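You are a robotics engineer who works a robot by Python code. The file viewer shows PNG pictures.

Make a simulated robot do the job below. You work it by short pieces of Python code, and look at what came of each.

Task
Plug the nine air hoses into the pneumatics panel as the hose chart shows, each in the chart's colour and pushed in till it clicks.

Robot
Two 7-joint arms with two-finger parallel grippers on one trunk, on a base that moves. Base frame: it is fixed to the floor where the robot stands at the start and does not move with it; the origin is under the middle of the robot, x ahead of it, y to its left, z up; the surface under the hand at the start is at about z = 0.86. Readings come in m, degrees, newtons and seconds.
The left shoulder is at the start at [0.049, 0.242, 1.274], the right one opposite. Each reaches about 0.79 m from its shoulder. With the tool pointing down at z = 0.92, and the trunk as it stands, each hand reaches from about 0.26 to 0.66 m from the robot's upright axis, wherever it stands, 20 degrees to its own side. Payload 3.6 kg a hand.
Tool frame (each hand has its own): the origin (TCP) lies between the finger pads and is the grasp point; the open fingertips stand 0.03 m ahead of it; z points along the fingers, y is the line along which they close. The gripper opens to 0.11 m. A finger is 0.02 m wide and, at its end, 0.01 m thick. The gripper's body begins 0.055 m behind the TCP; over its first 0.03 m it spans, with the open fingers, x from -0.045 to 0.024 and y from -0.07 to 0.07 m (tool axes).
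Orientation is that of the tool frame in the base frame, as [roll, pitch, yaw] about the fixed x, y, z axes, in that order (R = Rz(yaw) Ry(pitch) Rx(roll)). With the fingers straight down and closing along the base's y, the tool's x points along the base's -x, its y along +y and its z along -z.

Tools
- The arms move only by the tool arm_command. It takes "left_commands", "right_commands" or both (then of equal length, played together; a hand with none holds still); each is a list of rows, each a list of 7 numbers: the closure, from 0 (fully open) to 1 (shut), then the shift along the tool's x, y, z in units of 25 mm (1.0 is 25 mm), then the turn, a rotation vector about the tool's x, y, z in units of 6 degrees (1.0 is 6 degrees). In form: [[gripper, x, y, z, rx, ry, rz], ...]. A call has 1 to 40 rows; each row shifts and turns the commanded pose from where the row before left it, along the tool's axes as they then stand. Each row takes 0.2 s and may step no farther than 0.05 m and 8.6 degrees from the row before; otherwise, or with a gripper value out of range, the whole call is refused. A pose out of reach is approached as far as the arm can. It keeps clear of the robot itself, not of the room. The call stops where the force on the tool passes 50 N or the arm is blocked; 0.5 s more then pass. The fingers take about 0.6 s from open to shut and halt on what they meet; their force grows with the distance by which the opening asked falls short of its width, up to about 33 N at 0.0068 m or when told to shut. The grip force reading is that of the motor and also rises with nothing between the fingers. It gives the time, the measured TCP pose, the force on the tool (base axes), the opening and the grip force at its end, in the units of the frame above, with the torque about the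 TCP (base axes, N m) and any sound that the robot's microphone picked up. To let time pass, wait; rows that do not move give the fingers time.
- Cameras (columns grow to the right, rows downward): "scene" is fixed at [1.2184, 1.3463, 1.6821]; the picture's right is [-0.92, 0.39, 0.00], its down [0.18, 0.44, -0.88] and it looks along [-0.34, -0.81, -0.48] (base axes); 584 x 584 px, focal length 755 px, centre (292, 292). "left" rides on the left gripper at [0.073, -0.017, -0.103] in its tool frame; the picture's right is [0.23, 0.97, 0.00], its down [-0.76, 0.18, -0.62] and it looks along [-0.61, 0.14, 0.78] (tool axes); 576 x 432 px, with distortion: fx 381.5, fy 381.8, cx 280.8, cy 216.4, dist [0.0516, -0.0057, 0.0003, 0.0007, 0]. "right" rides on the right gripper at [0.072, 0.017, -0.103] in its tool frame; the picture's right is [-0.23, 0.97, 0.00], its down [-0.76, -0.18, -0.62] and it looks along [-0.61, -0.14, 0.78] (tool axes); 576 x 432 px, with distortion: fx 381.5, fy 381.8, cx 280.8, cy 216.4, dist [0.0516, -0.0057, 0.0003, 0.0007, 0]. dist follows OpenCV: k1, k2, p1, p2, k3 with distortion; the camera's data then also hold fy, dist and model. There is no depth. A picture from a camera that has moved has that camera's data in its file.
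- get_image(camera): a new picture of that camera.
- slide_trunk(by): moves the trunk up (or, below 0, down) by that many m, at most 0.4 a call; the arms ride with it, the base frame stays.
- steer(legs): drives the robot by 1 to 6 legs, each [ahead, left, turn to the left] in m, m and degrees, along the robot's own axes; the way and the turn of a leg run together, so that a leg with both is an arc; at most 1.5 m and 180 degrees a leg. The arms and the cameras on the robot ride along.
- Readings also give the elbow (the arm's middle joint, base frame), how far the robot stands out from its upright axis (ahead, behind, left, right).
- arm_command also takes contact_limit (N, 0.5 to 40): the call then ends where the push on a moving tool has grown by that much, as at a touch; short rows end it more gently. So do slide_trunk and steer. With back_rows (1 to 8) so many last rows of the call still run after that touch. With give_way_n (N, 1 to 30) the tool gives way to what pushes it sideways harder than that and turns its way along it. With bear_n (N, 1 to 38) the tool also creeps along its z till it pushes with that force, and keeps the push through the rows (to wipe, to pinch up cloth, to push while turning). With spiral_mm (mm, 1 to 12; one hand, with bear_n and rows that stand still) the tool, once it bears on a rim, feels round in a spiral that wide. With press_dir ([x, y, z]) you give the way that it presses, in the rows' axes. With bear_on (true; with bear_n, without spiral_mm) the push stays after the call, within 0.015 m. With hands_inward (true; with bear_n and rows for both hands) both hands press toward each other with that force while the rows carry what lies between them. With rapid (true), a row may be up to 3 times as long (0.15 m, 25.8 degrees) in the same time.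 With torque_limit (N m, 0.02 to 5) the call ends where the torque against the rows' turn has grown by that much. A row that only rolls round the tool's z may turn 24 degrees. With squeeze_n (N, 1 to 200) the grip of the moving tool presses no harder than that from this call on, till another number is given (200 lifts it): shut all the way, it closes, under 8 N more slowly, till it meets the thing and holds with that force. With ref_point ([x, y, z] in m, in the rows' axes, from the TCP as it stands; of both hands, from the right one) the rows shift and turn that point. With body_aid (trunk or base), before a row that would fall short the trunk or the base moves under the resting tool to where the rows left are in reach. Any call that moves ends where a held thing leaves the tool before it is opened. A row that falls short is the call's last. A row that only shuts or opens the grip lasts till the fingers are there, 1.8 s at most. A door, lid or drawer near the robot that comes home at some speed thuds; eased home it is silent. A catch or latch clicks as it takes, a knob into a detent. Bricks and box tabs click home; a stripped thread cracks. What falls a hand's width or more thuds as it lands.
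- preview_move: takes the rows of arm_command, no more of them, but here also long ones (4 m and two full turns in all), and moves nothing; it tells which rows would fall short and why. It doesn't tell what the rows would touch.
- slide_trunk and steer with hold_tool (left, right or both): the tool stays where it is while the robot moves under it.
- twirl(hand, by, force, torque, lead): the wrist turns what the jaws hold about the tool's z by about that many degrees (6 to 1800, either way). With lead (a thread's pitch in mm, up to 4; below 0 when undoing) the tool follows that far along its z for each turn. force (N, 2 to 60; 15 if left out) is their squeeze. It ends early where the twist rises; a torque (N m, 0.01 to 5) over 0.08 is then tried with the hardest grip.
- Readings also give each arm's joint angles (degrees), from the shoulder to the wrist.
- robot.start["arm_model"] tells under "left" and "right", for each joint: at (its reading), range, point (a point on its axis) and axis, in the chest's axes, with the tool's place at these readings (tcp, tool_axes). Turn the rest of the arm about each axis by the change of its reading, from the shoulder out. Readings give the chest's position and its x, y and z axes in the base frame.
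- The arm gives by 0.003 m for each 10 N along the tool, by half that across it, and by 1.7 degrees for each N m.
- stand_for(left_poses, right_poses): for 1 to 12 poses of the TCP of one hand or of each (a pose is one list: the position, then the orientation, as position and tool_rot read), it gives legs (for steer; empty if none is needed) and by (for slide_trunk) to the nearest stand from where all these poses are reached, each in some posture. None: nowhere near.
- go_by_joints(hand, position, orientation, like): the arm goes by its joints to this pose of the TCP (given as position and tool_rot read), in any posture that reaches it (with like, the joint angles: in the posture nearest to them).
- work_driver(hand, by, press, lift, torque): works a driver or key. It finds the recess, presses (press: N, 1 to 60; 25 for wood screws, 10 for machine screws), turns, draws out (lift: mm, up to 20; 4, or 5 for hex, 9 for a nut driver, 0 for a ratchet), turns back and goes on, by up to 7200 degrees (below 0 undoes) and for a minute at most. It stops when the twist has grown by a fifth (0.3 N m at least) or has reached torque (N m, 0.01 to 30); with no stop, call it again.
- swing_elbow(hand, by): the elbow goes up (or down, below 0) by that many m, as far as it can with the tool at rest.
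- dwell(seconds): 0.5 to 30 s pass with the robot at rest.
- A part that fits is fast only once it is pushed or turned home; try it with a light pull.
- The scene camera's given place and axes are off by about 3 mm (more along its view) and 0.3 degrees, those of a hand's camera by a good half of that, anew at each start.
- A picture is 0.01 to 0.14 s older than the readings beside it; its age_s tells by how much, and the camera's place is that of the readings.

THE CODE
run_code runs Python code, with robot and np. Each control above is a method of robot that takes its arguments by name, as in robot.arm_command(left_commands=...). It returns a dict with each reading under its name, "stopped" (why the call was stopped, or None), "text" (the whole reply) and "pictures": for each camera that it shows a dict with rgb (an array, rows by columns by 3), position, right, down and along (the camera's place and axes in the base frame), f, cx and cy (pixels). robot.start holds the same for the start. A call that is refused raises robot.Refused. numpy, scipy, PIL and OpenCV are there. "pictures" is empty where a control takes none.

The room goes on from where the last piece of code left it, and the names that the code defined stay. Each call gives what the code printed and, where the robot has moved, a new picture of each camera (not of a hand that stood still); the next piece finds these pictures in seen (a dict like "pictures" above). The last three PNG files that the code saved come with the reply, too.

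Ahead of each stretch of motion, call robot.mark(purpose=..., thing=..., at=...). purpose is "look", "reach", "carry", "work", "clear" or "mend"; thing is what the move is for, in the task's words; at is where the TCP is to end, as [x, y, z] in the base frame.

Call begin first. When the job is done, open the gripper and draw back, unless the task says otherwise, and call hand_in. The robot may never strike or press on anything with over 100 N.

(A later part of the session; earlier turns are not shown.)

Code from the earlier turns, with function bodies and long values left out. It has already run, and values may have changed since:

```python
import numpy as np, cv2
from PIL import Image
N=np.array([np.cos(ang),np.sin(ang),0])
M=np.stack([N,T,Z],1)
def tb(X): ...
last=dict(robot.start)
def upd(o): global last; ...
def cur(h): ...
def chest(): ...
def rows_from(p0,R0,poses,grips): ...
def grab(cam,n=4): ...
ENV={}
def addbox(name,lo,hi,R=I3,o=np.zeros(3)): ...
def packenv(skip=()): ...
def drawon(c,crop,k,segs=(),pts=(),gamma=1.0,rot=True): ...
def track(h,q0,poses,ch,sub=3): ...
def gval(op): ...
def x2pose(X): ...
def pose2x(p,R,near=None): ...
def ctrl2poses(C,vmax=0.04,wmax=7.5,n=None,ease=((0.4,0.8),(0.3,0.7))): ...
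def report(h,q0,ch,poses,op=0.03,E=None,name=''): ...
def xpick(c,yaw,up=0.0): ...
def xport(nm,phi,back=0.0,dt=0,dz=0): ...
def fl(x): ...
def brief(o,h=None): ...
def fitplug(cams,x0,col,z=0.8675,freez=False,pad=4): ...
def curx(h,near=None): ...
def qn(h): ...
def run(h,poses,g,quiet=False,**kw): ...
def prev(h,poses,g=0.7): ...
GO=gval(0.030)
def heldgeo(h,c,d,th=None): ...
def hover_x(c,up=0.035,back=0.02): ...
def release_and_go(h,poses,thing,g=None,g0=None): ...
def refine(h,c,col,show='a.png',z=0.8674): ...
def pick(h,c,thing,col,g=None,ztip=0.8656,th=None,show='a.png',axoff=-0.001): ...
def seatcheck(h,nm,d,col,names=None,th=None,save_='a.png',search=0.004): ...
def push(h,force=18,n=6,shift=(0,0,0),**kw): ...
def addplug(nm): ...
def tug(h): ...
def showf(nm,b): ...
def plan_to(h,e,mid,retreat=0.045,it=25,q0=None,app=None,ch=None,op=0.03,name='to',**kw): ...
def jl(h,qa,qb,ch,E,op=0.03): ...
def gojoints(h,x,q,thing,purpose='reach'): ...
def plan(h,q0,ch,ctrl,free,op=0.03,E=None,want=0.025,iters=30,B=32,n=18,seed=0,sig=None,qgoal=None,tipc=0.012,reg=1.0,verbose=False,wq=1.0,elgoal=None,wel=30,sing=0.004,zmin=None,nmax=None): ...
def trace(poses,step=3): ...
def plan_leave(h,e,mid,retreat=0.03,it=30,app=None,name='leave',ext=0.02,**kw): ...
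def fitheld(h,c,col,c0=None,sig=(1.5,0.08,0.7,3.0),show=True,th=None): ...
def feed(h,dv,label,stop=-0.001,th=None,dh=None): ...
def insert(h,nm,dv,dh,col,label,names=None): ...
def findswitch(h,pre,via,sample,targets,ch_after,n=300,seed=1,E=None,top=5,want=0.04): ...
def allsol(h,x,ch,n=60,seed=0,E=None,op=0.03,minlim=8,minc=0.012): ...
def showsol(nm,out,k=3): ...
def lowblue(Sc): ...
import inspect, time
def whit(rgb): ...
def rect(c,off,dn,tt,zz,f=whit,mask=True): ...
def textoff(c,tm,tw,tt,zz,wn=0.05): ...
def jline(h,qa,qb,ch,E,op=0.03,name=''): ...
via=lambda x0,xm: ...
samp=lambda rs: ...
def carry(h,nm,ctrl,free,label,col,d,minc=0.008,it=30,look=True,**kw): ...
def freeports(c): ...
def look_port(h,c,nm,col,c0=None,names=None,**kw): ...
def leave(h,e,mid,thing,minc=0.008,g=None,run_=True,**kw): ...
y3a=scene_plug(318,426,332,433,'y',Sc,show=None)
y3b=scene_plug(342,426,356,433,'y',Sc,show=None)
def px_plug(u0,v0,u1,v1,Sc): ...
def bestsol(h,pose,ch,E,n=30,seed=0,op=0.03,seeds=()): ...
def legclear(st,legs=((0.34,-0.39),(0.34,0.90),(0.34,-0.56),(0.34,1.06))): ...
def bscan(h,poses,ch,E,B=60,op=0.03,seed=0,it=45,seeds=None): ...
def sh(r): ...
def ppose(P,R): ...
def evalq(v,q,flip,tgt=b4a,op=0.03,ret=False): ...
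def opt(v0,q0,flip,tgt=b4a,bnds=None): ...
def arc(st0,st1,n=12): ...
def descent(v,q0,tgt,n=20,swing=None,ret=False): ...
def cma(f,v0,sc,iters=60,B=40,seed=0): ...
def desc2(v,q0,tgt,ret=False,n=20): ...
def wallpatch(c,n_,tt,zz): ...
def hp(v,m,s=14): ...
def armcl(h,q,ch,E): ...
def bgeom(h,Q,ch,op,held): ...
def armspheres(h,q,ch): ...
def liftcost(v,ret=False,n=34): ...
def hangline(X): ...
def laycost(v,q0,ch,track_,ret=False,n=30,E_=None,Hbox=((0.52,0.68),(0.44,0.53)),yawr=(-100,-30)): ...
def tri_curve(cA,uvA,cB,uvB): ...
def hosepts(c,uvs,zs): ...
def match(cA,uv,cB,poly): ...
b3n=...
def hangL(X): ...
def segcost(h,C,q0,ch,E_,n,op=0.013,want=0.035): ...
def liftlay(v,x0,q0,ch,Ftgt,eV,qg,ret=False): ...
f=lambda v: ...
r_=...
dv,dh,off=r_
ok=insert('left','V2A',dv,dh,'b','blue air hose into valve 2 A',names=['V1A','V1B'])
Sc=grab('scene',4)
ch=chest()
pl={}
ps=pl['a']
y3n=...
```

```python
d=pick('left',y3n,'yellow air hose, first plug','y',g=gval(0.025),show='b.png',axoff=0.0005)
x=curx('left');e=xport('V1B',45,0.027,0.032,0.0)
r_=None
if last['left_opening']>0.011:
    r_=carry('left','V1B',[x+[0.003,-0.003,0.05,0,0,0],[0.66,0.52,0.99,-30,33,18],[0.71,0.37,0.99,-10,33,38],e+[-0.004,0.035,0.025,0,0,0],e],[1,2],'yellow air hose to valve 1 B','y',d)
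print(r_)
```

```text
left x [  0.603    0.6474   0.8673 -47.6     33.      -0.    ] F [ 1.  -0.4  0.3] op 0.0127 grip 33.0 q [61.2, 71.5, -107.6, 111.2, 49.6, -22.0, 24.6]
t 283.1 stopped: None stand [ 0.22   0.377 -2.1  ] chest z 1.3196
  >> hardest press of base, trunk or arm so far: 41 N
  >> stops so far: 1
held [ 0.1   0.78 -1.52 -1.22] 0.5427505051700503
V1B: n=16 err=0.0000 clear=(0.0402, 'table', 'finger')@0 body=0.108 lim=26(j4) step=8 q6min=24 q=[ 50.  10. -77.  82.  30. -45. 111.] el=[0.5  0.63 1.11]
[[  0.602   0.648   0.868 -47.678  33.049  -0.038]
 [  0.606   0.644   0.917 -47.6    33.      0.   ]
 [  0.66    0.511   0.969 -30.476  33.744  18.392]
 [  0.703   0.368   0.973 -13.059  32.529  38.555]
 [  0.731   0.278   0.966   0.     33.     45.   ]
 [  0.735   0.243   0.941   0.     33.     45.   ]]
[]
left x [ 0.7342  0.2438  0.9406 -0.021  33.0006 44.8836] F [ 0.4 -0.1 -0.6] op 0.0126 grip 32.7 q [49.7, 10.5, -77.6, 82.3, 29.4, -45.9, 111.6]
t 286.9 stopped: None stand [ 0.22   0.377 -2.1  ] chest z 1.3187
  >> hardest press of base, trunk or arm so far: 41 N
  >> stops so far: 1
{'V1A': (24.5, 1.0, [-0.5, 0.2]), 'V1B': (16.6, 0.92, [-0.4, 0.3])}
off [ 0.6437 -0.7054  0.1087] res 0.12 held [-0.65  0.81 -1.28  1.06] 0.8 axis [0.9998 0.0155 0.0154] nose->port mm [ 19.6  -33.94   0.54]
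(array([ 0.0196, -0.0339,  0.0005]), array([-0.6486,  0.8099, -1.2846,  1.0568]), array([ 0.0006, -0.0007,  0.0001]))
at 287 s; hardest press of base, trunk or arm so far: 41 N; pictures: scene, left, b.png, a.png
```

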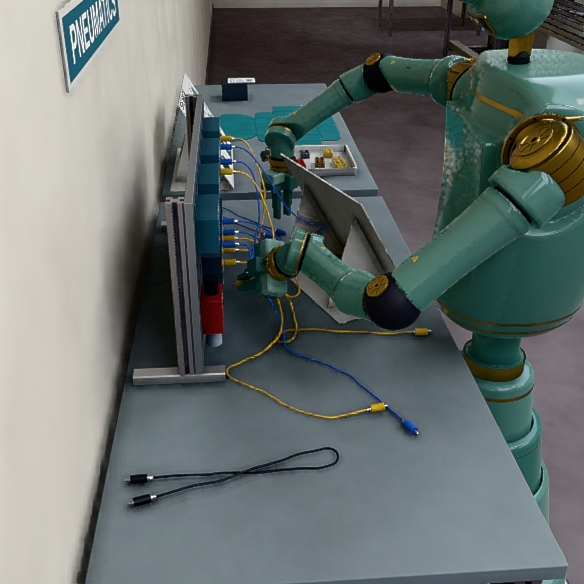

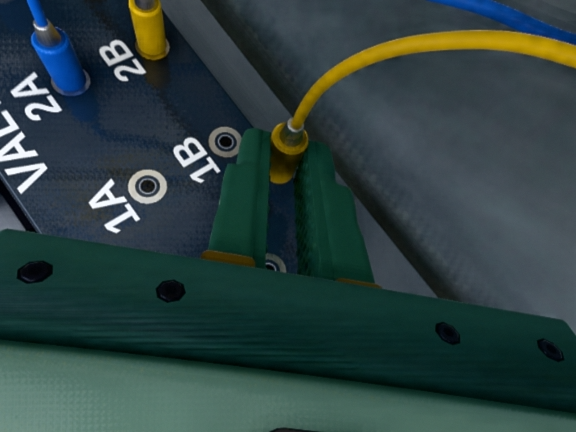

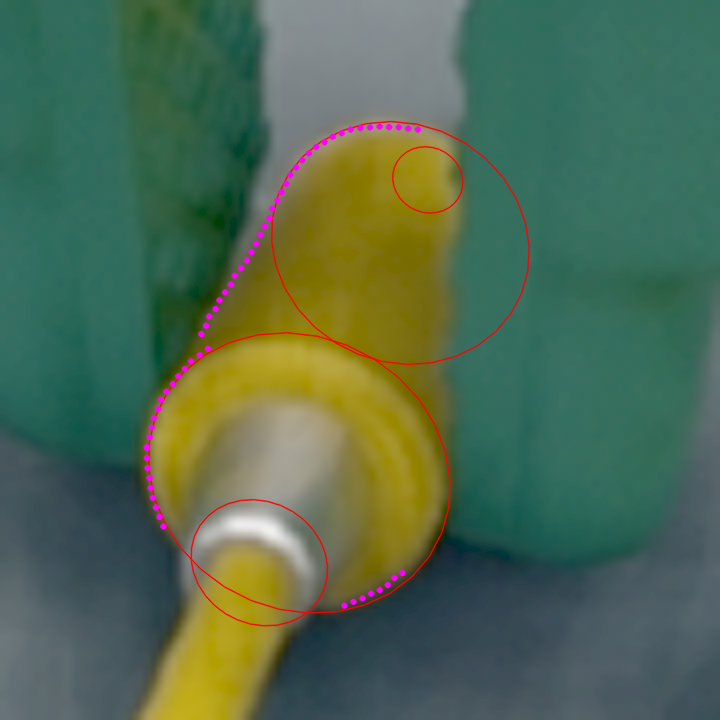

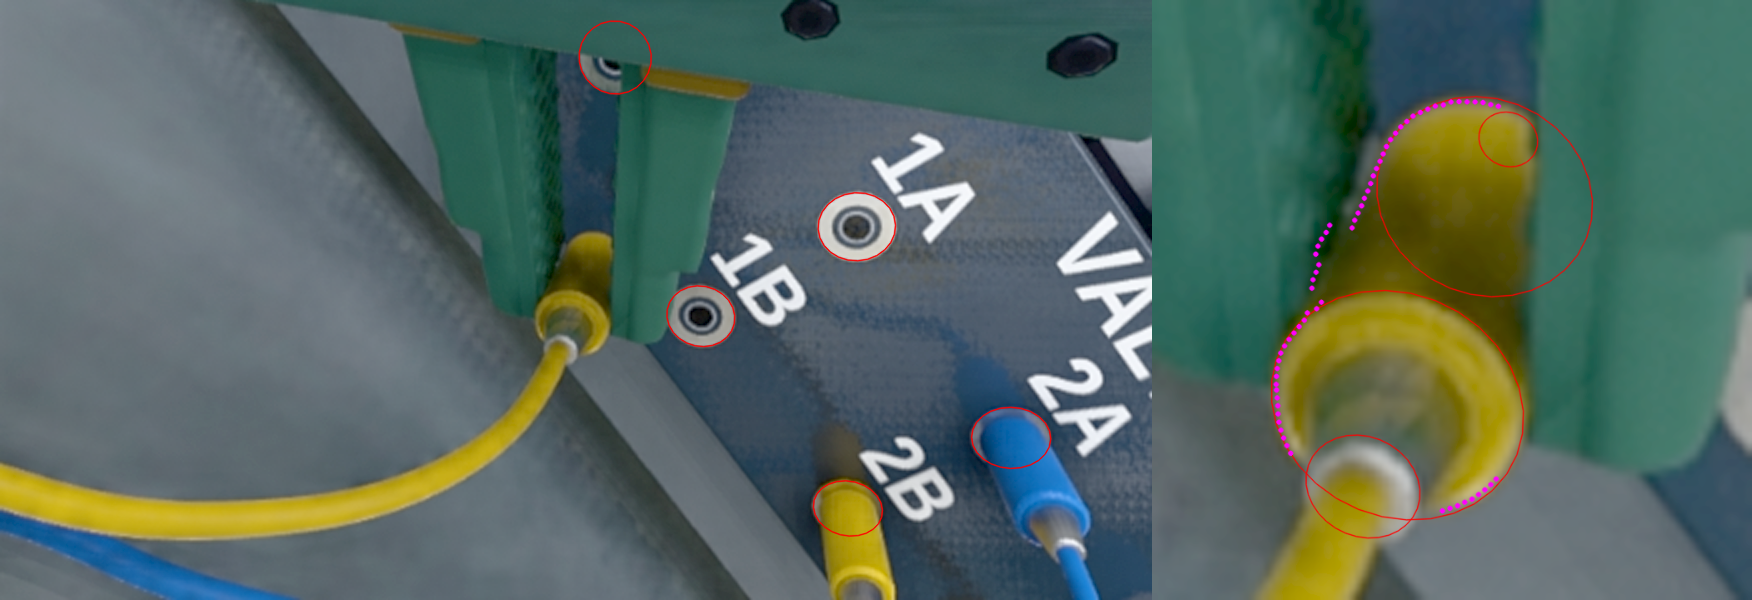

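```python
dv,dh,off=r_
ok=insert('left','V1B',dv,dh,'y','yellow air hose into valve 1 B',names=['V1A','IN']);print(ok)
Sc=grab('scene',4)
Image.fromarray(drawon(Sc,(180,200,480,480),4,gamma=0.7,rot=False)).save('b.png')
```

```text
left x [ 0.7528  0.2104  0.9429  0.3877 30.2018 44.8338] F [-4.5  1.1 -0.5] op 0.0126 grip 32.8 q [54.5, 3.7, -79.2, 71.0, 37.4, -41.6, 105.3]
t 288.2 stopped: None stand [ 0.22   0.377 -2.1  ] chest z 1.3187
  >> hardest press of base, trunk or arm so far: 41 N
  >> stops so far: 1
left x [ 0.7587  0.2091  0.9441  0.0798 30.0712 44.8717] F [-9.5  1.6  0.2] op 0.0126 grip 32.8 q [55.3, 3.4, -79.6, 69.4, 38.9, -40.1, 103.6]
t 289.9 stopped: None stand [ 0.22   0.377 -2.1  ] chest z 1.3194
  >> hardest press of base, trunk or arm so far: 41 N
  >> stops so far: 1
{'V1A': (30.4, 0.94)} off [ 0.  -1.2 -0.1] nose->port mm [-5.94 -0.11 -1.46] axis [ 1.    -0.019 -0.021]
False
at 290 s; hardest press of base, trunk or arm so far: 41 N; pictures: scene, left, a.png, b.png
```

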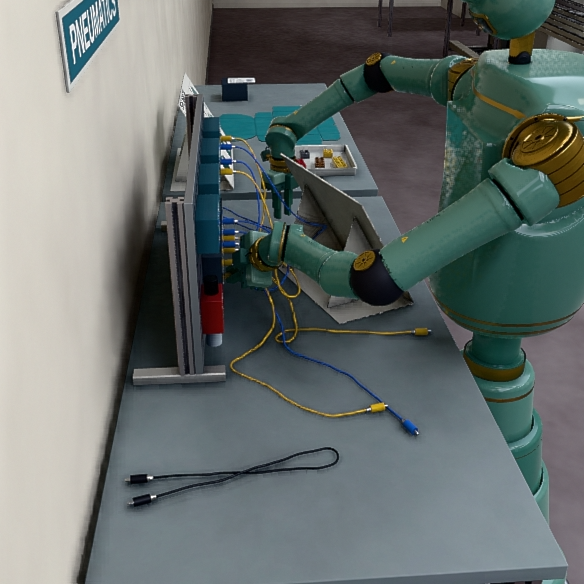

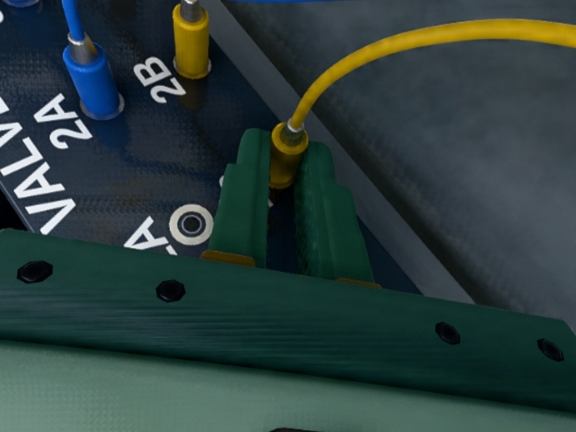

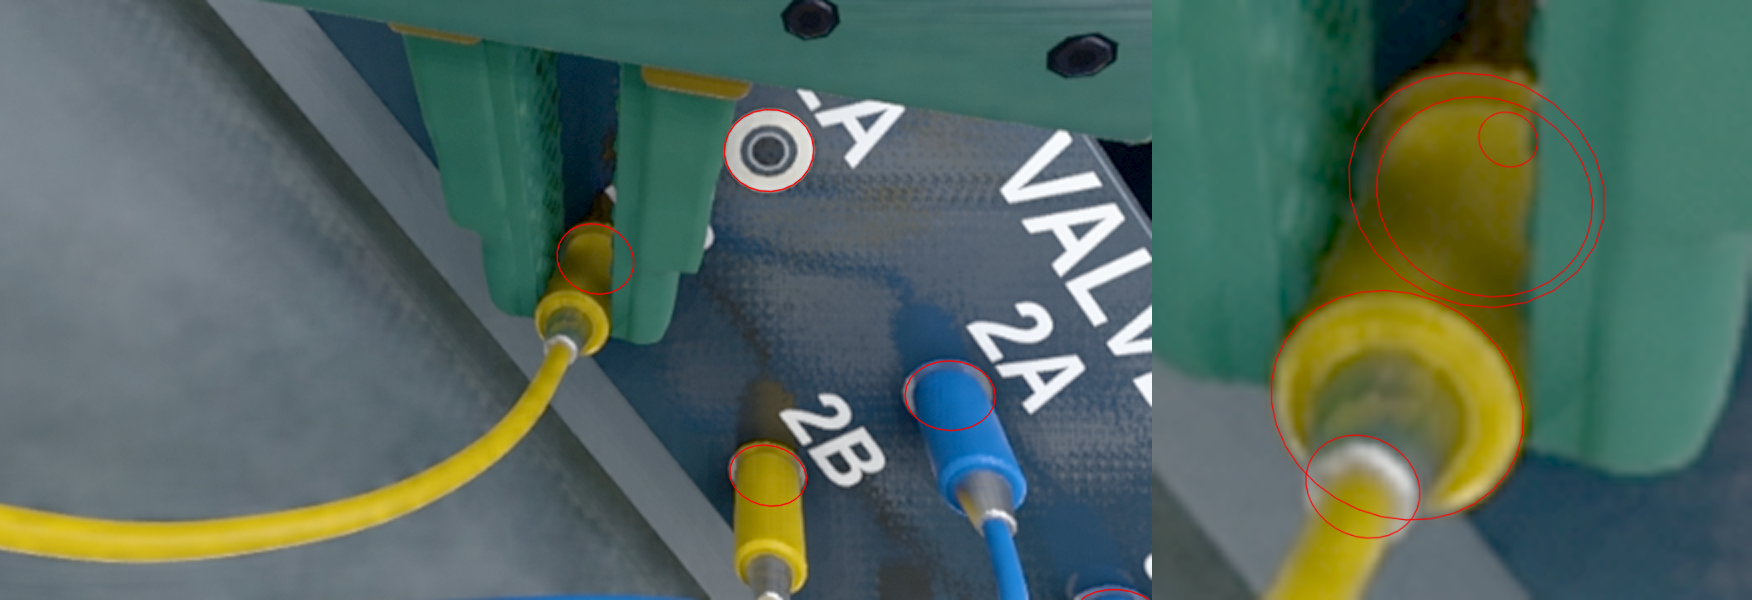

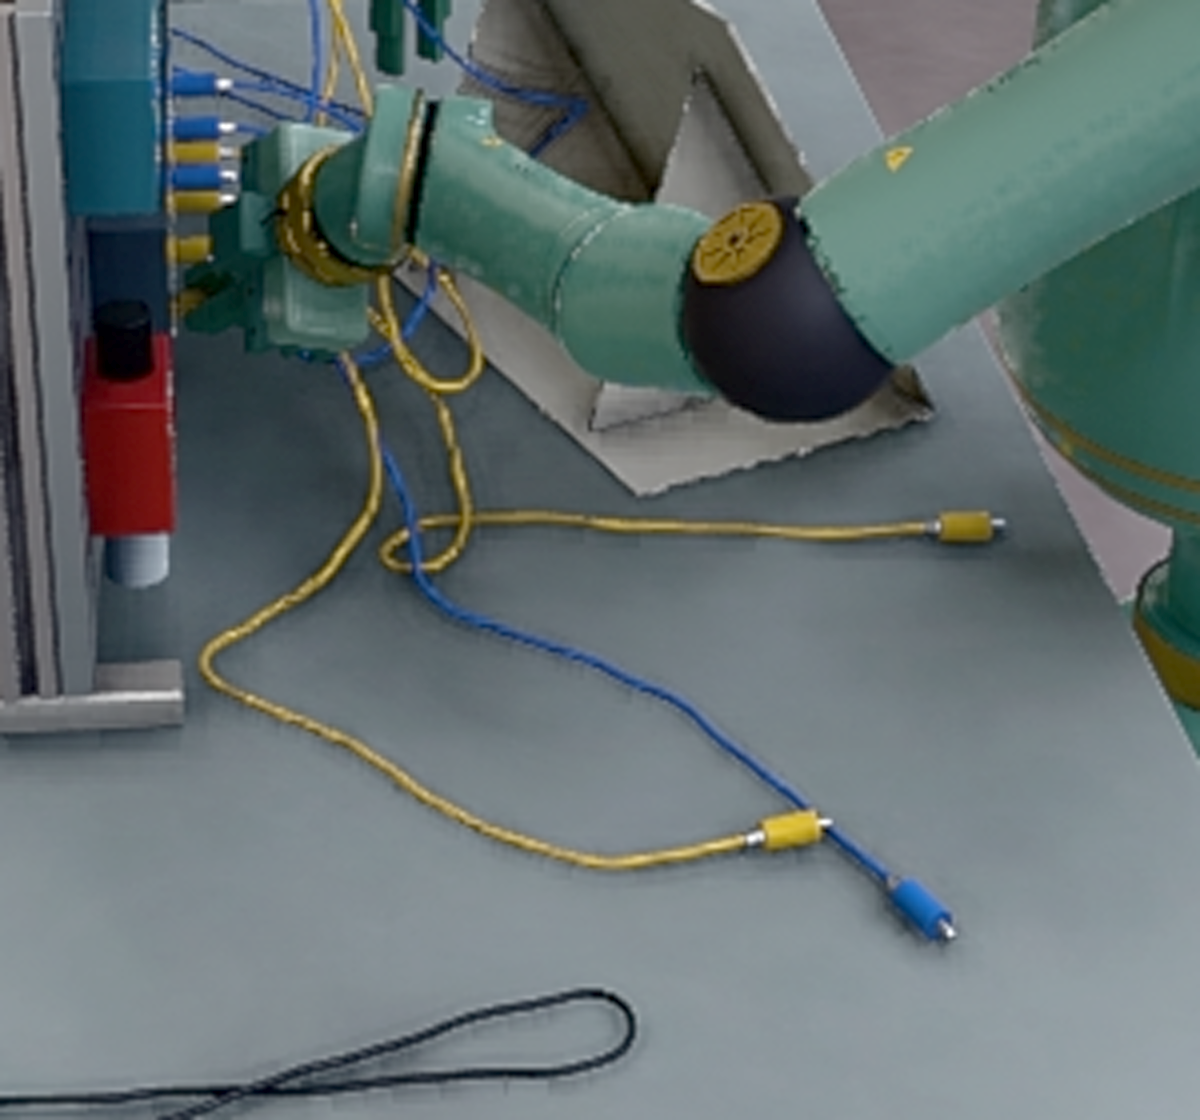

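```python
def push_more(h,nm,dh,col,force=20,names=None):
    F=tb(last[h+'_contact_force']);o=push(h,force,6,(0,np.clip(F[1],-3,3)*0.0002,np.clip(F[2],-3,3)*0.0002));ok='snap' in o['text'] and 'pop' not in o['text']
    if ok: o=tug(h);ok='pop' not in o['text'];addplug(nm)
    seatcheck(h,nm,dh,col,names=names);return ok
robot.mark(purpose='work',thing='yellow air hose into valve 1 B',at=fl(cur('left')[0]+N*0.002))
print(push_more('left','V1B',dh,'y',20,names=['V1A','IN']))
```

```text
left x [ 0.7602  0.2097  0.9435  0.189  29.4491 44.8477] F [-19.4   5.3  -1.9] op 0.0126 grip 32.8 q [56.1, 3.1, -80.1, 68.1, 41.1, -39.5, 102.0]
t 291.2 stopped: None stand [ 0.22   0.377 -2.1  ] chest z 1.3184
  >> heard: snap
  >> hardest press of base, trunk or arm so far: 41 N
  >> stops so far: 1
left x [ 0.7603  0.2097  0.9433  0.472  29.9405 44.9095] F [-6.2  1.3 -0.6] op 0.0126 grip 33.5 q [55.2, 3.2, -79.2, 69.0, 39.1, -40.0, 103.2]
t 292.3 stopped: None stand [ 0.22   0.377 -2.1  ] chest z 1.318
  >> hardest press of base, trunk or arm so far: 41 N
  >> stops so far: 1
{'V1A': (30.6, 0.95)} off [ 0.  -0.6 -0.4] nose->port mm [-6.02 -0.46 -1.74] axis [ 1.    -0.016 -0.022]
True
at 292 s; hardest press of base, trunk or arm so far: 41 N; pictures: scene, a.png
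```

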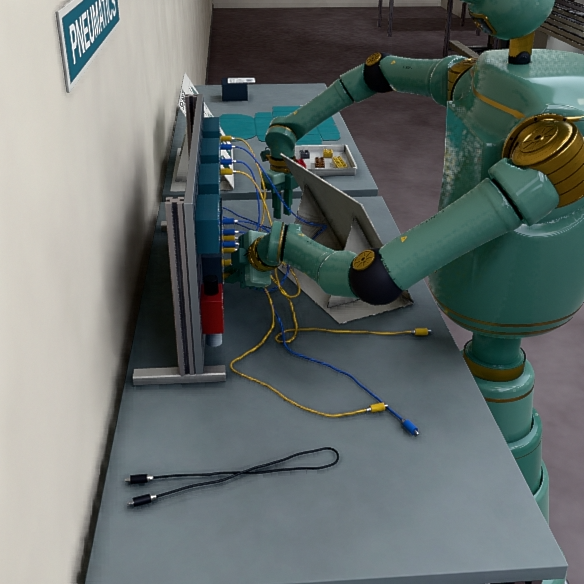

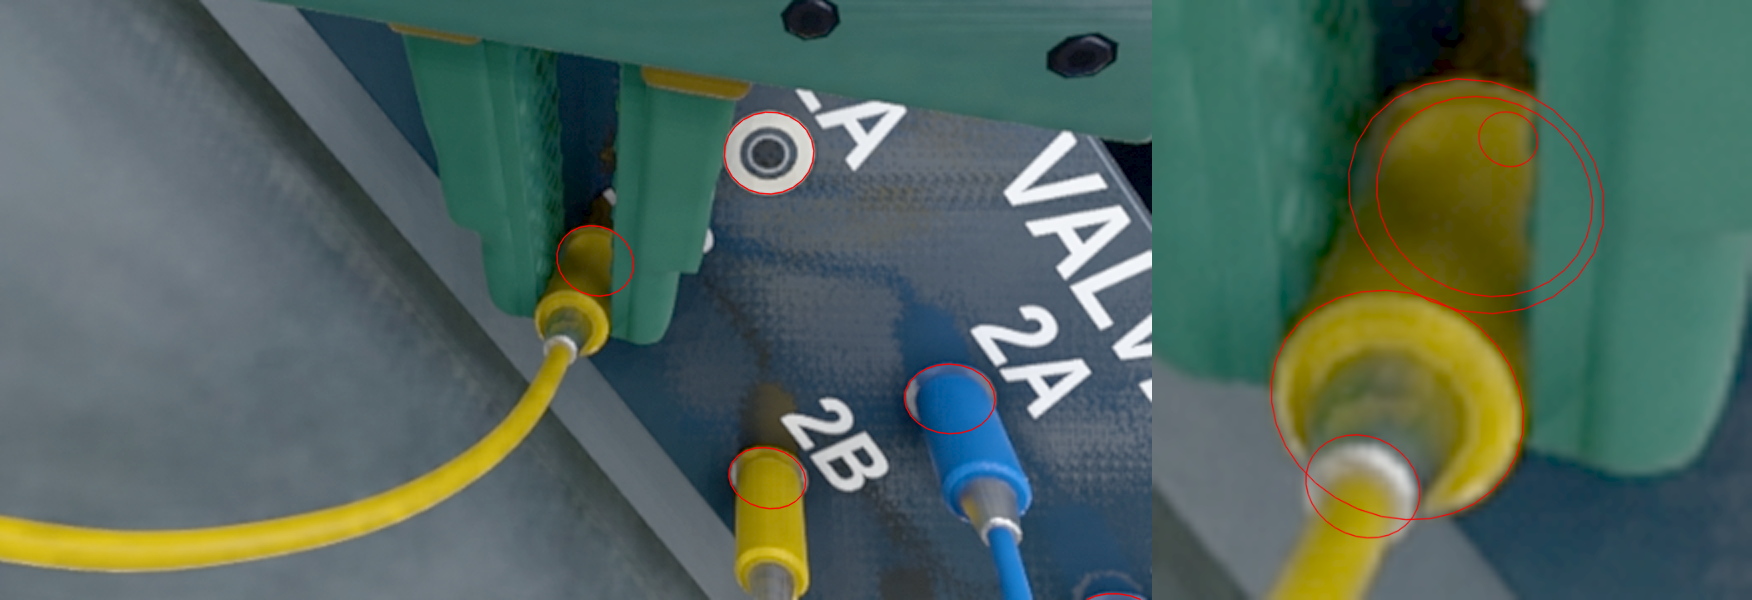

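```python
o=tug('left');okV='pop' not in o['text']
if okV:
    e=np.array([0.66,0.80,1.04,-25,35,12])
    leave('left',e,[[0.70,0.40,1.02,-5,33,35]],'',run_=False,it=25,want=0.035,sig=[0.015,0.03,0.015,6,5,6])
    ps=leave.poses;Q,er=track('left',qn('left'),ps,chest())
    if er.max()<0.002 and Q[:,3].max()<136 and prev('left',ps):
        robot.mark(purpose='clear',thing='yellow air hose plug',at=fl(ps[-1][0]))
        o=upd(robot.arm_command(left_commands=[[gval(0.026),0,0,0,0,0,0]]+rows_from(*cur('left'),ps,[gval(0.026)]*2+[GO]*(len(ps)-2))));brief(o,'left')
        Rc=grab('right',4);b3n=fitplug([Rc],b3n[:3],'b',z=0.8674);print(b3n)
        x=curx('right',near=131);g=np.array([b3n[0],b3n[1],0.8635,132,0,0]);ps=ctrl2poses(np.array([x,g+[0,0,0.02,0,0,0],g]),vmax=0.016,ease=((0.7,),(0.25,0.6)))
        report('right',qn('right'),chest(),ps,op=0.026,E=packenv(skip=('table',)))
        robot.mark(purpose='reach',thing='blue air hose at right',at=fl(ps[-1][0]))
        o=upd(robot.arm_command(right_commands=rows_from(*cur('right'),ps,[gval(0.026)]*len(ps))+[[gval(0.026),0,0,0,0,0,0],[1,0,0,0,0,0,0]]));brief(o,'right')
```

```text
left x [ 0.7602  0.2096  0.9432 -0.121  30.8989 45.2349] F [ 4.2 -2.3  0.7] op 0.0126 grip 33.0 q [54.4, 3.5, -78.6, 69.8, 37.3, -40.2, 103.9]
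t 293.2 stopped: None stand [ 0.22   0.377 -2.1  ] chest z 1.3184
  >> hardest press of base, trunk or arm so far: 41 N
  >> stops so far: 1
leave: n=18 err=0.0000 clear=(0.0229, 'valves', 'motor')@0 body=0.119 lim=26(j4) step=12 q6min=42 q=[ 69.  93. -86. 105. 123. -46.  -9.] el=[0.29 0.93 1.31]
[[  0.745   0.228   0.961  -0.121  30.899  45.235]
 [  0.735   0.24    0.973  -0.121  30.899  45.235]
 [  0.704   0.405   1.018 -10.907  30.013  38.312]
 [  0.66    0.8     1.04  -25.     35.     12.   ]]
[(0, 0.0229, 'valves')]
NOT RUN
left x [  0.6579   0.8014   1.0425 -24.7706  34.6385  11.8443] F [0.3 0.3 0.6] op 0.0297 grip 0.2 q [64.2, 93.4, -80.8, 105.2, 122.8, -46.4, -8.7]
t 298.0 stopped: None stand [ 0.22   0.377 -2.1  ] chest z 1.3179
  >> hardest press of base, trunk or arm so far: 41 N
  >> stops so far: 1
[  0.6228  -0.1873 131.0471   0.8674]
: n=5 err=0.0000 clear=(0.0118, 'hosePB2', 'rail')@4 body=0.306 lim=24(j3) step=2 q6min=58 q=[  80.   61. -122.   61.  -88.   58.   26.] el=[ 0.4  -0.13  1.26]
right x [  0.6241  -0.1871   0.8642 131.7      0.2     -0.    ] F [-0.5 -0.2 -0.2] op 0.0128 grip 33.3 q [79.7, 60.7, -121.1, 60.8, -87.8, 58.1, 25.8]
t 299.9 stopped: None stand [ 0.22   0.377 -2.1  ] chest z 1.3179
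  >> hardest press of base, trunk or arm so far: 41 N
  >> stops so far: 1
at 300 s; hardest press of base, trunk or arm so far: 41 N; pictures: scene, right, left
```

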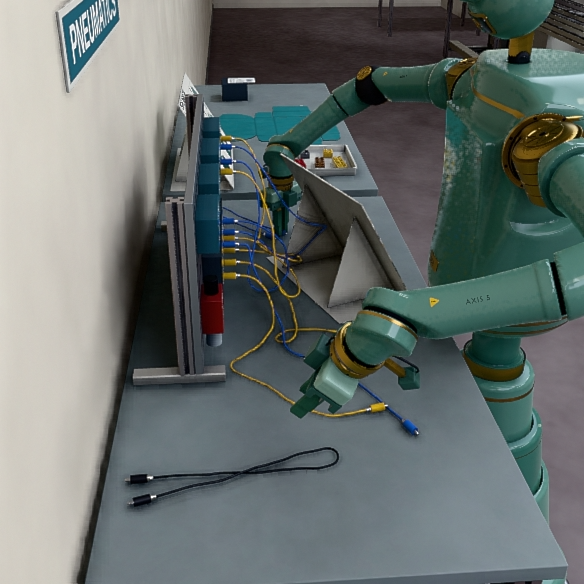

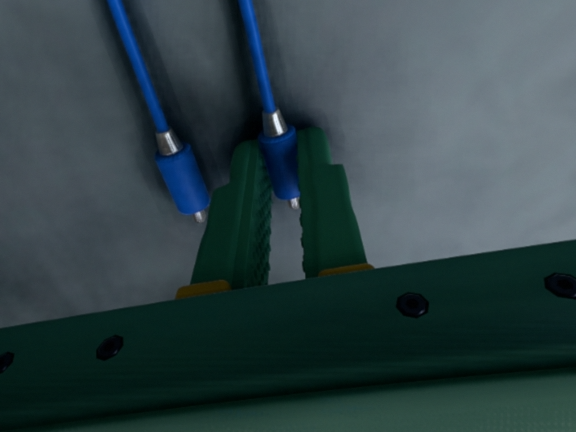

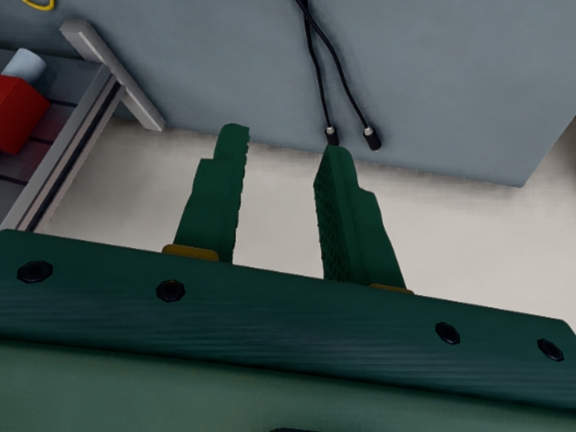

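```python
def hangR(X):
    P,R=x2pose(X);tail=R[:,:,0]@M
    return np.c_[X[:,:2]+0.08*tail[:,:2]*(1+0.4*np.maximum(tail[:,2:3],0)),X[:,2]-0.595+0.075*tail[:,2]],tail[:,2]
ch=chest();x0=curx('right',near=-229);qR=qn('right')
pL=[tb(v) for v in armspheres('left',qn('left'),ch)[0]];print(np.round(pL[3],2),np.round(pL[11],2))
addbox('LH',[0.50,0.76,1.0],[0.70,0.95,1.3]);E3=packenv(skip=('table',));ENV.pop('LH')
trk=np.array([[0,0.79,0.62],[0.22,0.60,0.66],[0.32,0.55,0.62]])
def b3cost(v,ret=False):
    V=v.reshape(-1,6).copy();td=V[5];g=V[8];g[2]=0.8655+0.012*abs(np.sin(np.radians(g[4])));g[5]=np.clip(g[5],-6,6)
    C1=np.array([x0,x0+[-0.012,-0.012,0.07,0,0,0],*V[:6]]);c1,X1,Q1,cl1=segcost('right',C1,qR,ch,E3,34,want=0.04)
    C2=np.array([td,V[6],V[7],g+[0,0,0.03,0,0,0],g]);c2,X2,Q2,cl2=segcost('right',C2,Q1[-1],ch,E3,16,want=0.045)
    H1,tz1=hangR(X1);H2,tz2=hangR(X2);Ht=H1[-1];up=H1[:,2]>0.8
    inz=np.clip(np.minimum(H1[:,1]+0.21,0.38-H1[:,1]),0,0.1)
    cost=c1+c2+(np.minimum(np.maximum(1.18-H1[:,2],0),inz)**2*up).sum()*2e4+(np.minimum(np.maximum(H1[:,0]-0.70,0),np.maximum(0.54-H1[:,1],0))**2*up).sum()*1e4+(np.maximum(np.r_[tz1,tz2]-0.85,0)**2).sum()*300
    cost+=((Ht-[trk[0,1],trk[0,2],0.864])**2*[1,1,4]).sum()*2000+(np.maximum(0.2+0.27-H1[:,0],0)**2*up).sum()*2000
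    s=0.862-H2[:,2];want=np.stack([np.interp(s,trk[:,0],trk[:,k]) for k in(1,2)],1);cost+=(((H2[:,:2]-want)**2).sum(1)*(s<trk[-1,0])).sum()*900
    cost+=((g[:2]-[0.635,0.50])**2).sum()*2e4+max(0,abs(g[3]+42)-12)*0.3+max(0,abs(g[4])-10)*0.3
    return (cost,C1,C2,Q1,Q2,cl1,cl2,H1,H2) if ret else cost
v0=np.array([[0.54,-0.24,1.15,-222,-10,0],[0.52,-0.20,1.50,-215,-35,0],[0.48,-0.12,1.76,-195,-55,0],[0.47,0.15,1.76,-160,-55,0],[0.62,0.42,1.62,-140,-50,0],[0.74,0.57,1.41,-130,-45,0],[0.60,0.56,1.2,-85,-25,0],[0.56,0.53,1.05,-55,-10,0],[0.635,0.5,0.866,-42,0,0]])
t0=time.time();b=cma(b3cost,v0.ravel(),np.tile([0.02,0.02,0.02,8,7,8],9),iters=45,B=32);vB=b[1]
c,C1,C2,Q1,Q2,cl1,cl2,H1,H2=b3cost(vB,True);print(round(c,1),time.time()-t0);print(C1.round(3),C2.round(3),sep='\n');print(np.vstack([Q1,Q2])[::3].round(0));print(cl1.round(3),cl2.round(3));print(H1[8::2].round(2).tolist());print(H2[::2].round(2).tolist())
```

```text
[0.56 0.89 1.22] [0.29 0.93 1.32]
36.3 135.95823192596436
[[   0.624   -0.187    0.864 -228.3      0.2     -0.   ]
 [   0.612   -0.199    0.934 -228.3      0.2      0.   ]
 [   0.467   -0.275    1.161 -200.102  -24.767    6.871]
 [   0.638   -0.167    1.461 -213.686  -60.363    8.213]
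 [   0.542   -0.19     1.766 -185.945  -88.504   67.816]
 [   0.411    0.189    1.787 -128.661  -80.964   30.739]
 [   0.575    0.464    1.704 -156.402  -42.503   -0.482]
 [   0.741    0.57     1.399 -137.054  -51.303   -1.375]]
[[   0.741    0.57     1.399 -137.054  -51.303   -1.375]
 [   0.583    0.615    1.061  -79.129  -63.906  -47.8  ]
 [   0.541    0.457    1.114  -68.671   -7.909   11.531]
 [   0.634    0.497    0.898  -49.935   -9.844   -6.   ]
 [   0.634    0.497    0.868  -49.935   -9.844   -6.   ]]
[[  90.   70. -124.   73.  -97.   63.   28.]
 [ 114.  100. -115.  101. -125.   86.   11.]
 [ 120.  110.  -91.  112. -130.  102.   -5.]
 [ 127.   99.  -77.  112. -135.  108.    4.]
 [ 136.   85.  -68.  100. -135.  106.   16.]
 [ 148.   69.  -59.   80. -132.  110.   22.]
 [ 155.   56.  -53.   72. -120.  119.   20.]
 [ 152.   41.  -49.   74. -110.  117.   17.]
 [ 154.   21.  -58.   67. -111.  116.    9.]
 [ 148.    4.  -65.   62. -114.  111.    7.]
 [ 133.   -4.  -70.   66. -120.   98.   12.]
 [ 115.   -9.  -74.   67. -127.   79.   14.]
 [ 102.   -1.  -82.   92. -138.   66.   14.]
 [  91.    5.  -92.  104. -146.   50.    6.]
 [  94.    6. -105.  105. -121.   42.  -16.]
 [  99.   -2. -111.   91.  -95.   59.  -47.]
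 [  86.  -13. -120.   66.  -94.   60.  -72.]]
[0.031 0.043 0.07  0.1   0.137 0.137 0.137 0.137 0.137 0.137 0.137 0.137 0.137 0.137 0.137 0.137 0.137 0.137 0.137 0.137 0.137 0.137 0.137 0.137
 0.137 0.137 0.137 0.137 0.137 0.137 0.137 0.137 0.137 0.137] [0.137 0.137 0.137 0.137 0.137 0.115 0.095 0.093 0.105 0.119 0.127 0.107 0.078 0.059 0.051 0.039]
[[0.62, -0.26, 0.79], [0.63, -0.24, 0.9], [0.61, -0.24, 1.02], [0.57, -0.23, 1.11], [0.54, -0.18, 1.19], [0.52, -0.06, 1.22], [0.52, 0.08, 1.23], [0.54, 0.21, 1.23], [0.57, 0.33, 1.2], [0.62, 0.43, 1.14], [0.67, 0.5, 1.07], [0.72, 0.55, 0.99], [0.77, 0.6, 0.91]]
[[0.76, 0.63, 0.83], [0.7, 0.65, 0.75], [0.63, 0.65, 0.67], [0.57, 0.64, 0.59], [0.53, 0.61, 0.52], [0.53, 0.59, 0.49], [0.55, 0.56, 0.41], [0.57, 0.56, 0.33]]
at 300 s; hardest press of base, trunk or arm so far: 41 N; pictures: none, as the robot has not moved
```

```python
_sc=segcost
def segcost(h,C,q0,ch,E_,n,op=0.013,want=0.035):
    c,X,Q,cl=_sc(h,C,q0,ch,E_,n,op,want);Y=X/np.array([0.04,0.04,0.04,7.5,7.5,7.5]);D=np.diff(Y,axis=0);L=np.linalg.norm(D,axis=1)
    return c+0.25*L.sum()+1.5*((np.diff(D,axis=0)**2).sum()/L.mean()**2),X,Q,cl
V=vB.reshape(-1,6).copy();V[0]=[0.54,-0.25,1.16,-212,-22,3];V[1]=[0.57,-0.2,1.48,-205,-52,10];V[2]=[0.52,-0.17,1.76,-185,-70,25];V[3]=[0.44,0.17,1.77,-150,-65,15];V[6]=[0.59,0.59,1.17,-88,-35,-15];V[7]=[0.55,0.49,1.06,-62,-10,0]
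b1=cma(b3cost,V.ravel(),np.tile([0.015,0.015,0.015,6,6,7],9),iters=60,B=32);print(b1[0],b3cost(vB))
if b1[0]<b3cost(vB): vB=b1[1]
c,C1,C2,Q1,Q2,cl1,cl2,H1,H2=b3cost(vB,True);print(C1.round(3),C2.round(3),sep='\n');print(cl1.min(),cl2.round(3));print(H1[8::2].round(2).tolist());print(H2[::2].round(2).tolist())
psA=ctrl2poses(C1,vmax=0.042,wmax=7.5,ease=((0.4,0.8),(0.2,0.35,0.5,0.7,0.85)));q=report('right',qR,ch,psA,op=0.013,E=E3)
report('right',q,ch,ctrl2poses(C2,vmax=0.036),op=0.013,E=E3)
```

```text
53.665550114396424 58.482512858623345
[[   0.624   -0.187    0.864 -228.3      0.2     -0.   ]
 [   0.612   -0.199    0.934 -228.3      0.2      0.   ]
 [   0.505   -0.314    1.122 -199.971  -25.749   13.533]
 [   0.629   -0.18     1.504 -198.292  -47.336   46.007]
 [   0.53    -0.179    1.751 -188.033  -84.146   49.704]
 [   0.494    0.201    1.778 -133.923  -80.558   47.639]
 [   0.528    0.502    1.676 -159.316  -43.966    6.291]
 [   0.74     0.584    1.394 -141.305  -58.173    1.575]]
[[   0.74     0.584    1.394 -141.305  -58.173    1.575]
 [   0.59     0.608    1.14   -91.254  -59.012  -18.959]
 [   0.542    0.505    1.051  -69.596  -30.095  -11.226]
 [   0.634    0.497    0.898  -53.699   -9.904   -6.   ]
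 [   0.634    0.497    0.868  -53.699   -9.904   -6.   ]]
0.03177298977971077 [0.137 0.137 0.137 0.137 0.137 0.133 0.125 0.112 0.105 0.102 0.099 0.093 0.076 0.063 0.054 0.04 ]
[[0.63, -0.29, 0.77], [0.64, -0.28, 0.88], [0.63, -0.26, 0.99], [0.59, -0.24, 1.1], [0.56, -0.17, 1.18], [0.55, -0.05, 1.21], [0.56, 0.07, 1.22], [0.57, 0.2, 1.21], [0.58, 0.32, 1.18], [0.61, 0.43, 1.13], [0.66, 0.51, 1.06], [0.71, 0.56, 0.98], [0.76, 0.6, 0.9]]
[[0.76, 0.63, 0.83], [0.71, 0.64, 0.76], [0.65, 0.65, 0.7], [0.6, 0.65, 0.63], [0.55, 0.63, 0.55], [0.54, 0.6, 0.48], [0.55, 0.58, 0.4], [0.58, 0.57, 0.32]]
: n=47 err=0.0000 clear=(0.0155, 'hosePB2', 'rail')@0 body=0.145 lim=15(j2) step=8 q6min=60 q=[ 114.   -8.  -78.   73. -133.   72.   31.] el=[0.53 0.19 1.43]
: n=18 err=0.0000 clear=(0.0389, 'chart', 'arm9')@17 body=0.105 lim=8(j2) step=10 q6min=40 q=[  79.  -15. -122.   56.  -95.   57.  -74.] el=[0.53 0.23 1.23]
at 300 s; hardest press of base, trunk or arm so far: 41 N; pictures: none, as the robot has not moved
```

```python
HA=hangR(np.array([pose2x(*p_) for p_ in psA]))[0];k=int(np.argmax(HA[:,2]>0.84))+1;print(k,HA[k-1],len(psA)-k)
if prev('right',psA[:40],1):
    robot.mark(purpose='carry',thing='blue air hose, to the free part of the table',at=fl(psA[-1][0]))
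    o=run('right',psA[:k],1)
    if not o['stopped']: o=run('right',psA[k:],1)
```

```text
14 [ 0.6385 -0.2821  0.8414] 33
right x [  0.5808  -0.2212   1.3927 162.0827 -42.8343  35.3047] F [-0.3  0.1 -0.4] op 0.0128 grip 32.8 q [129.2, 96.3, -78.6, 86.1, -108.8, 106.6, -8.5]
t 303.2 stopped: None stand [ 0.22   0.377 -2.1  ] chest z 1.3197
  >> hardest press of base, trunk or arm so far: 41 N
  >> stops so far: 1
right x [   0.7421    0.5833    1.399  -141.5347  -58.2329    1.5277] F [-0.4  1.1  0.1] op 0.0128 grip 32.8 q [115.0, -7.8, -78.5, 72.3, -132.5, 72.0, 30.4]
t 310.4 stopped: None stand [ 0.22   0.377 -2.1  ] chest z 1.3177
  >> hardest press of base, trunk or arm so far: 41 N
  >> stops so far: 1
at 311 s; hardest press of base, trunk or arm so far: 41 N; pictures: scene, right
```

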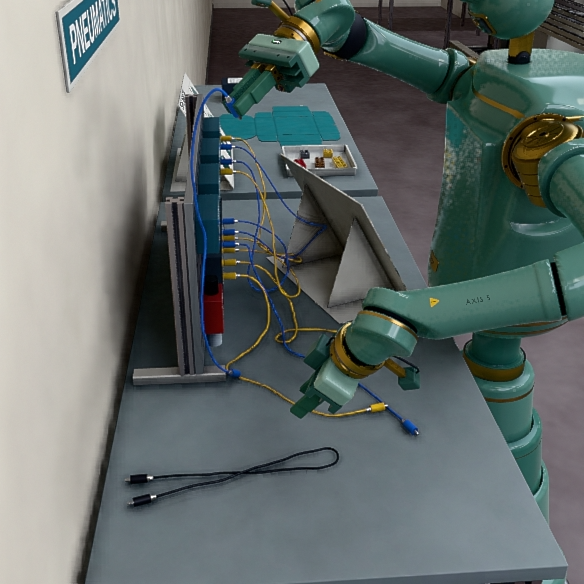

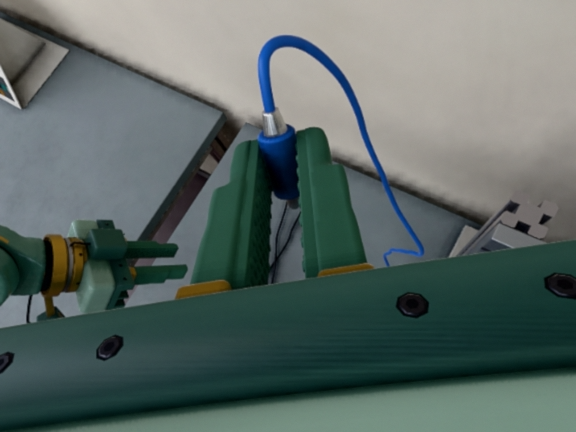

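```python
Sc=grab('scene',2);Image.fromarray(drawon(Sc,(100,100,480,520),3,gamma=0.7,rot=False)).save('a.png')
```

```text
at 312 s; hardest press of base, trunk or arm so far: 41 N; pictures: a.png
```

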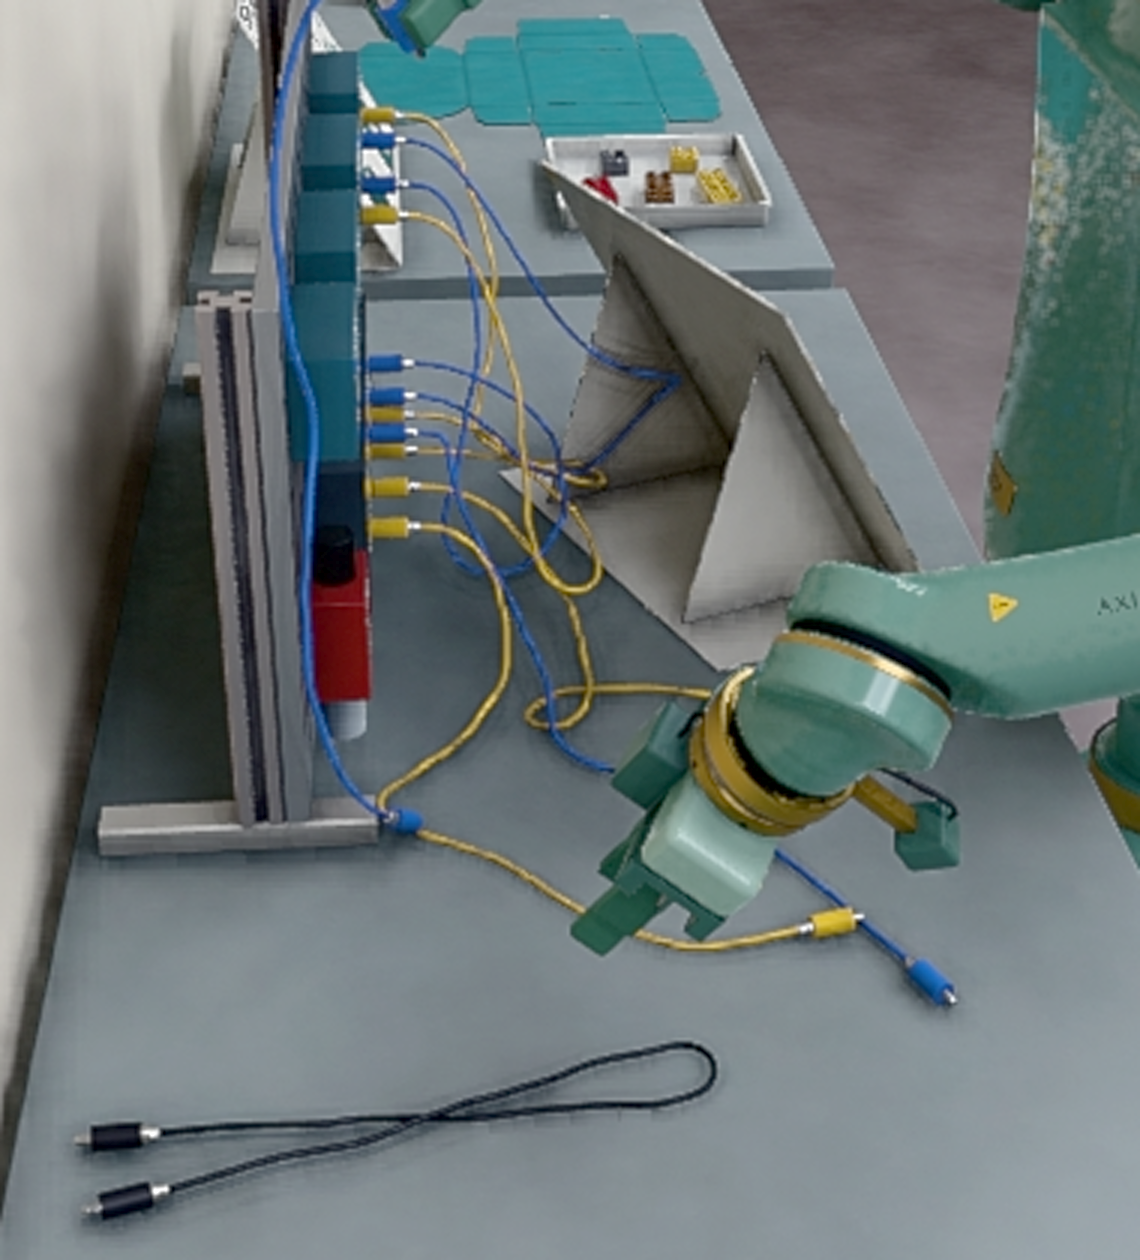

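```python
x=curx('right',near=-140);td=x+[0.0,0.025,0.045,3,0,0]
ps=ctrl2poses(np.array([x,td]),vmax=0.012,ease=((0.5,),(0.3,0.6)));q=report('right',qn('right'),chest(),ps,op=0.013,E=E3)
if prev('right',ps,1):
    robot.mark(purpose='mend',thing='blue air hose, far plug away from the panel foot',at=fl(ps[-1][0]))
    o=run('right',ps,1)
```

```text
: n=6 err=0.0000 clear=(0.2083, 'LH', 'finger')@0 body=0.125 lim=9(j2) step=3 q6min=72 q=[ 119.  -14.  -74.   58. -125.   72.   19.] el=[0.51 0.23 1.45]
right x [   0.7422    0.6082    1.4457 -138.6442  -58.4351    1.5714] F [ 0.6 -0.2 -1.3] op 0.0128 grip 33.1 q [119.0, -14.1, -74.5, 58.3, -125.4, 71.7, 19.3]
t 313.6 stopped: None stand [ 0.22   0.377 -2.1  ] chest z 1.3177
  >> hardest press of base, trunk or arm so far: 41 N
  >> stops so far: 1
at 314 s; hardest press of base, trunk or arm so far: 41 N; pictures: scene, right
```

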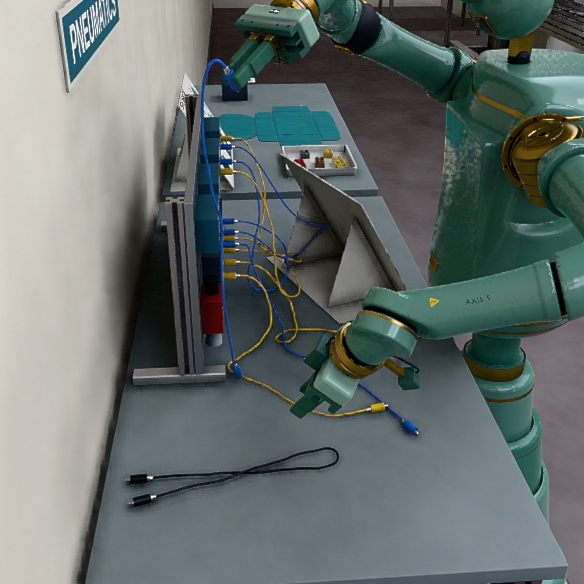

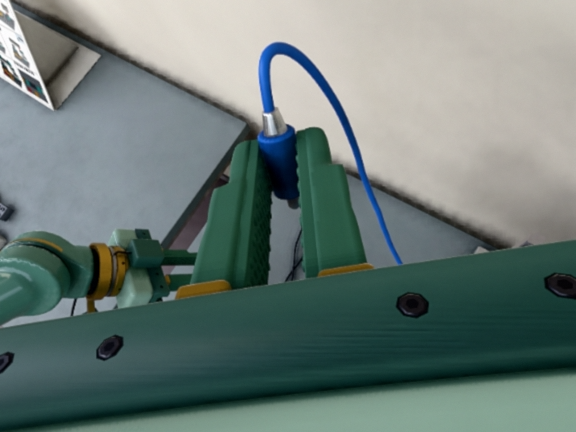

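```python
Sc=grab('scene',2);Image.fromarray(drawon(Sc,(120,280,400,500),4,gamma=0.7,rot=False)).save('a.png')
```

```text
at 315 s; hardest press of base, trunk or arm so far: 41 N; pictures: a.png
```

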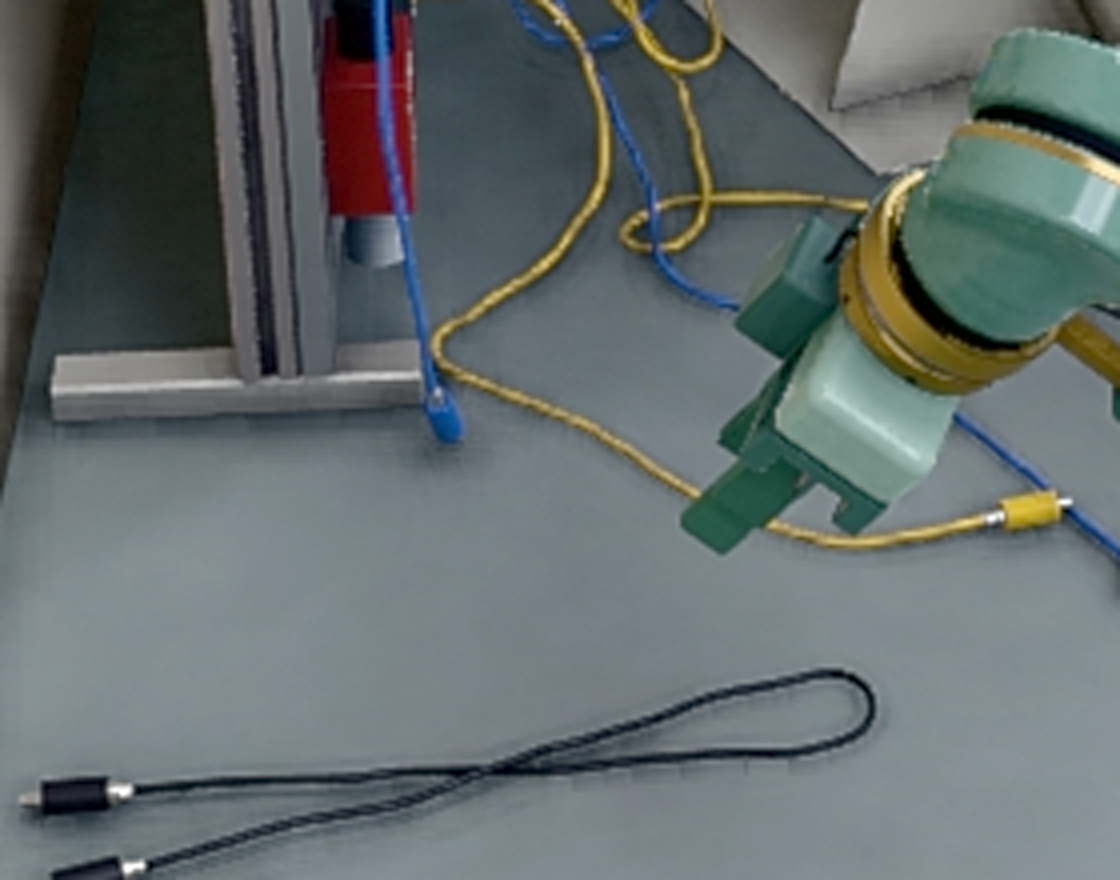

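```python
x=curx('right',near=-140);td=x+[0.0,0.0,0.022,0,-3,0]
ps=ctrl2poses(np.array([x,td]),vmax=0.006,ease=((0.7,),(0.5,)));q=report('right',qn('right'),chest(),ps,op=0.013,E=E3)
if prev('right',ps,1):
    robot.mark(purpose='mend',thing='blue air hose, far plug away from the panel foot',at=fl(ps[-1][0]))
    o=run('right',ps,1)
```

```text
: n=5 err=0.0000 clear=(0.2205, 'LH', 'finger')@0 body=0.126 lim=9(j2) step=1 q6min=70 q=[ 120.  -14.  -73.   57. -126.   70.   20.] el=[0.51 0.23 1.46]
right x [   0.742     0.6077    1.465  -138.6074  -61.2401    1.5891] F [-0.4 -0.   0. ] op 0.0128 grip 33.0 q [120.2, -13.9, -73.5, 57.9, -125.9, 70.5, 19.9]
t 316.5 stopped: None stand [ 0.22   0.377 -2.1  ] chest z 1.3177
  >> hardest press of base, trunk or arm so far: 41 N
  >> stops so far: 1
at 317 s; hardest press of base, trunk or arm so far: 41 N; pictures: scene, right
```

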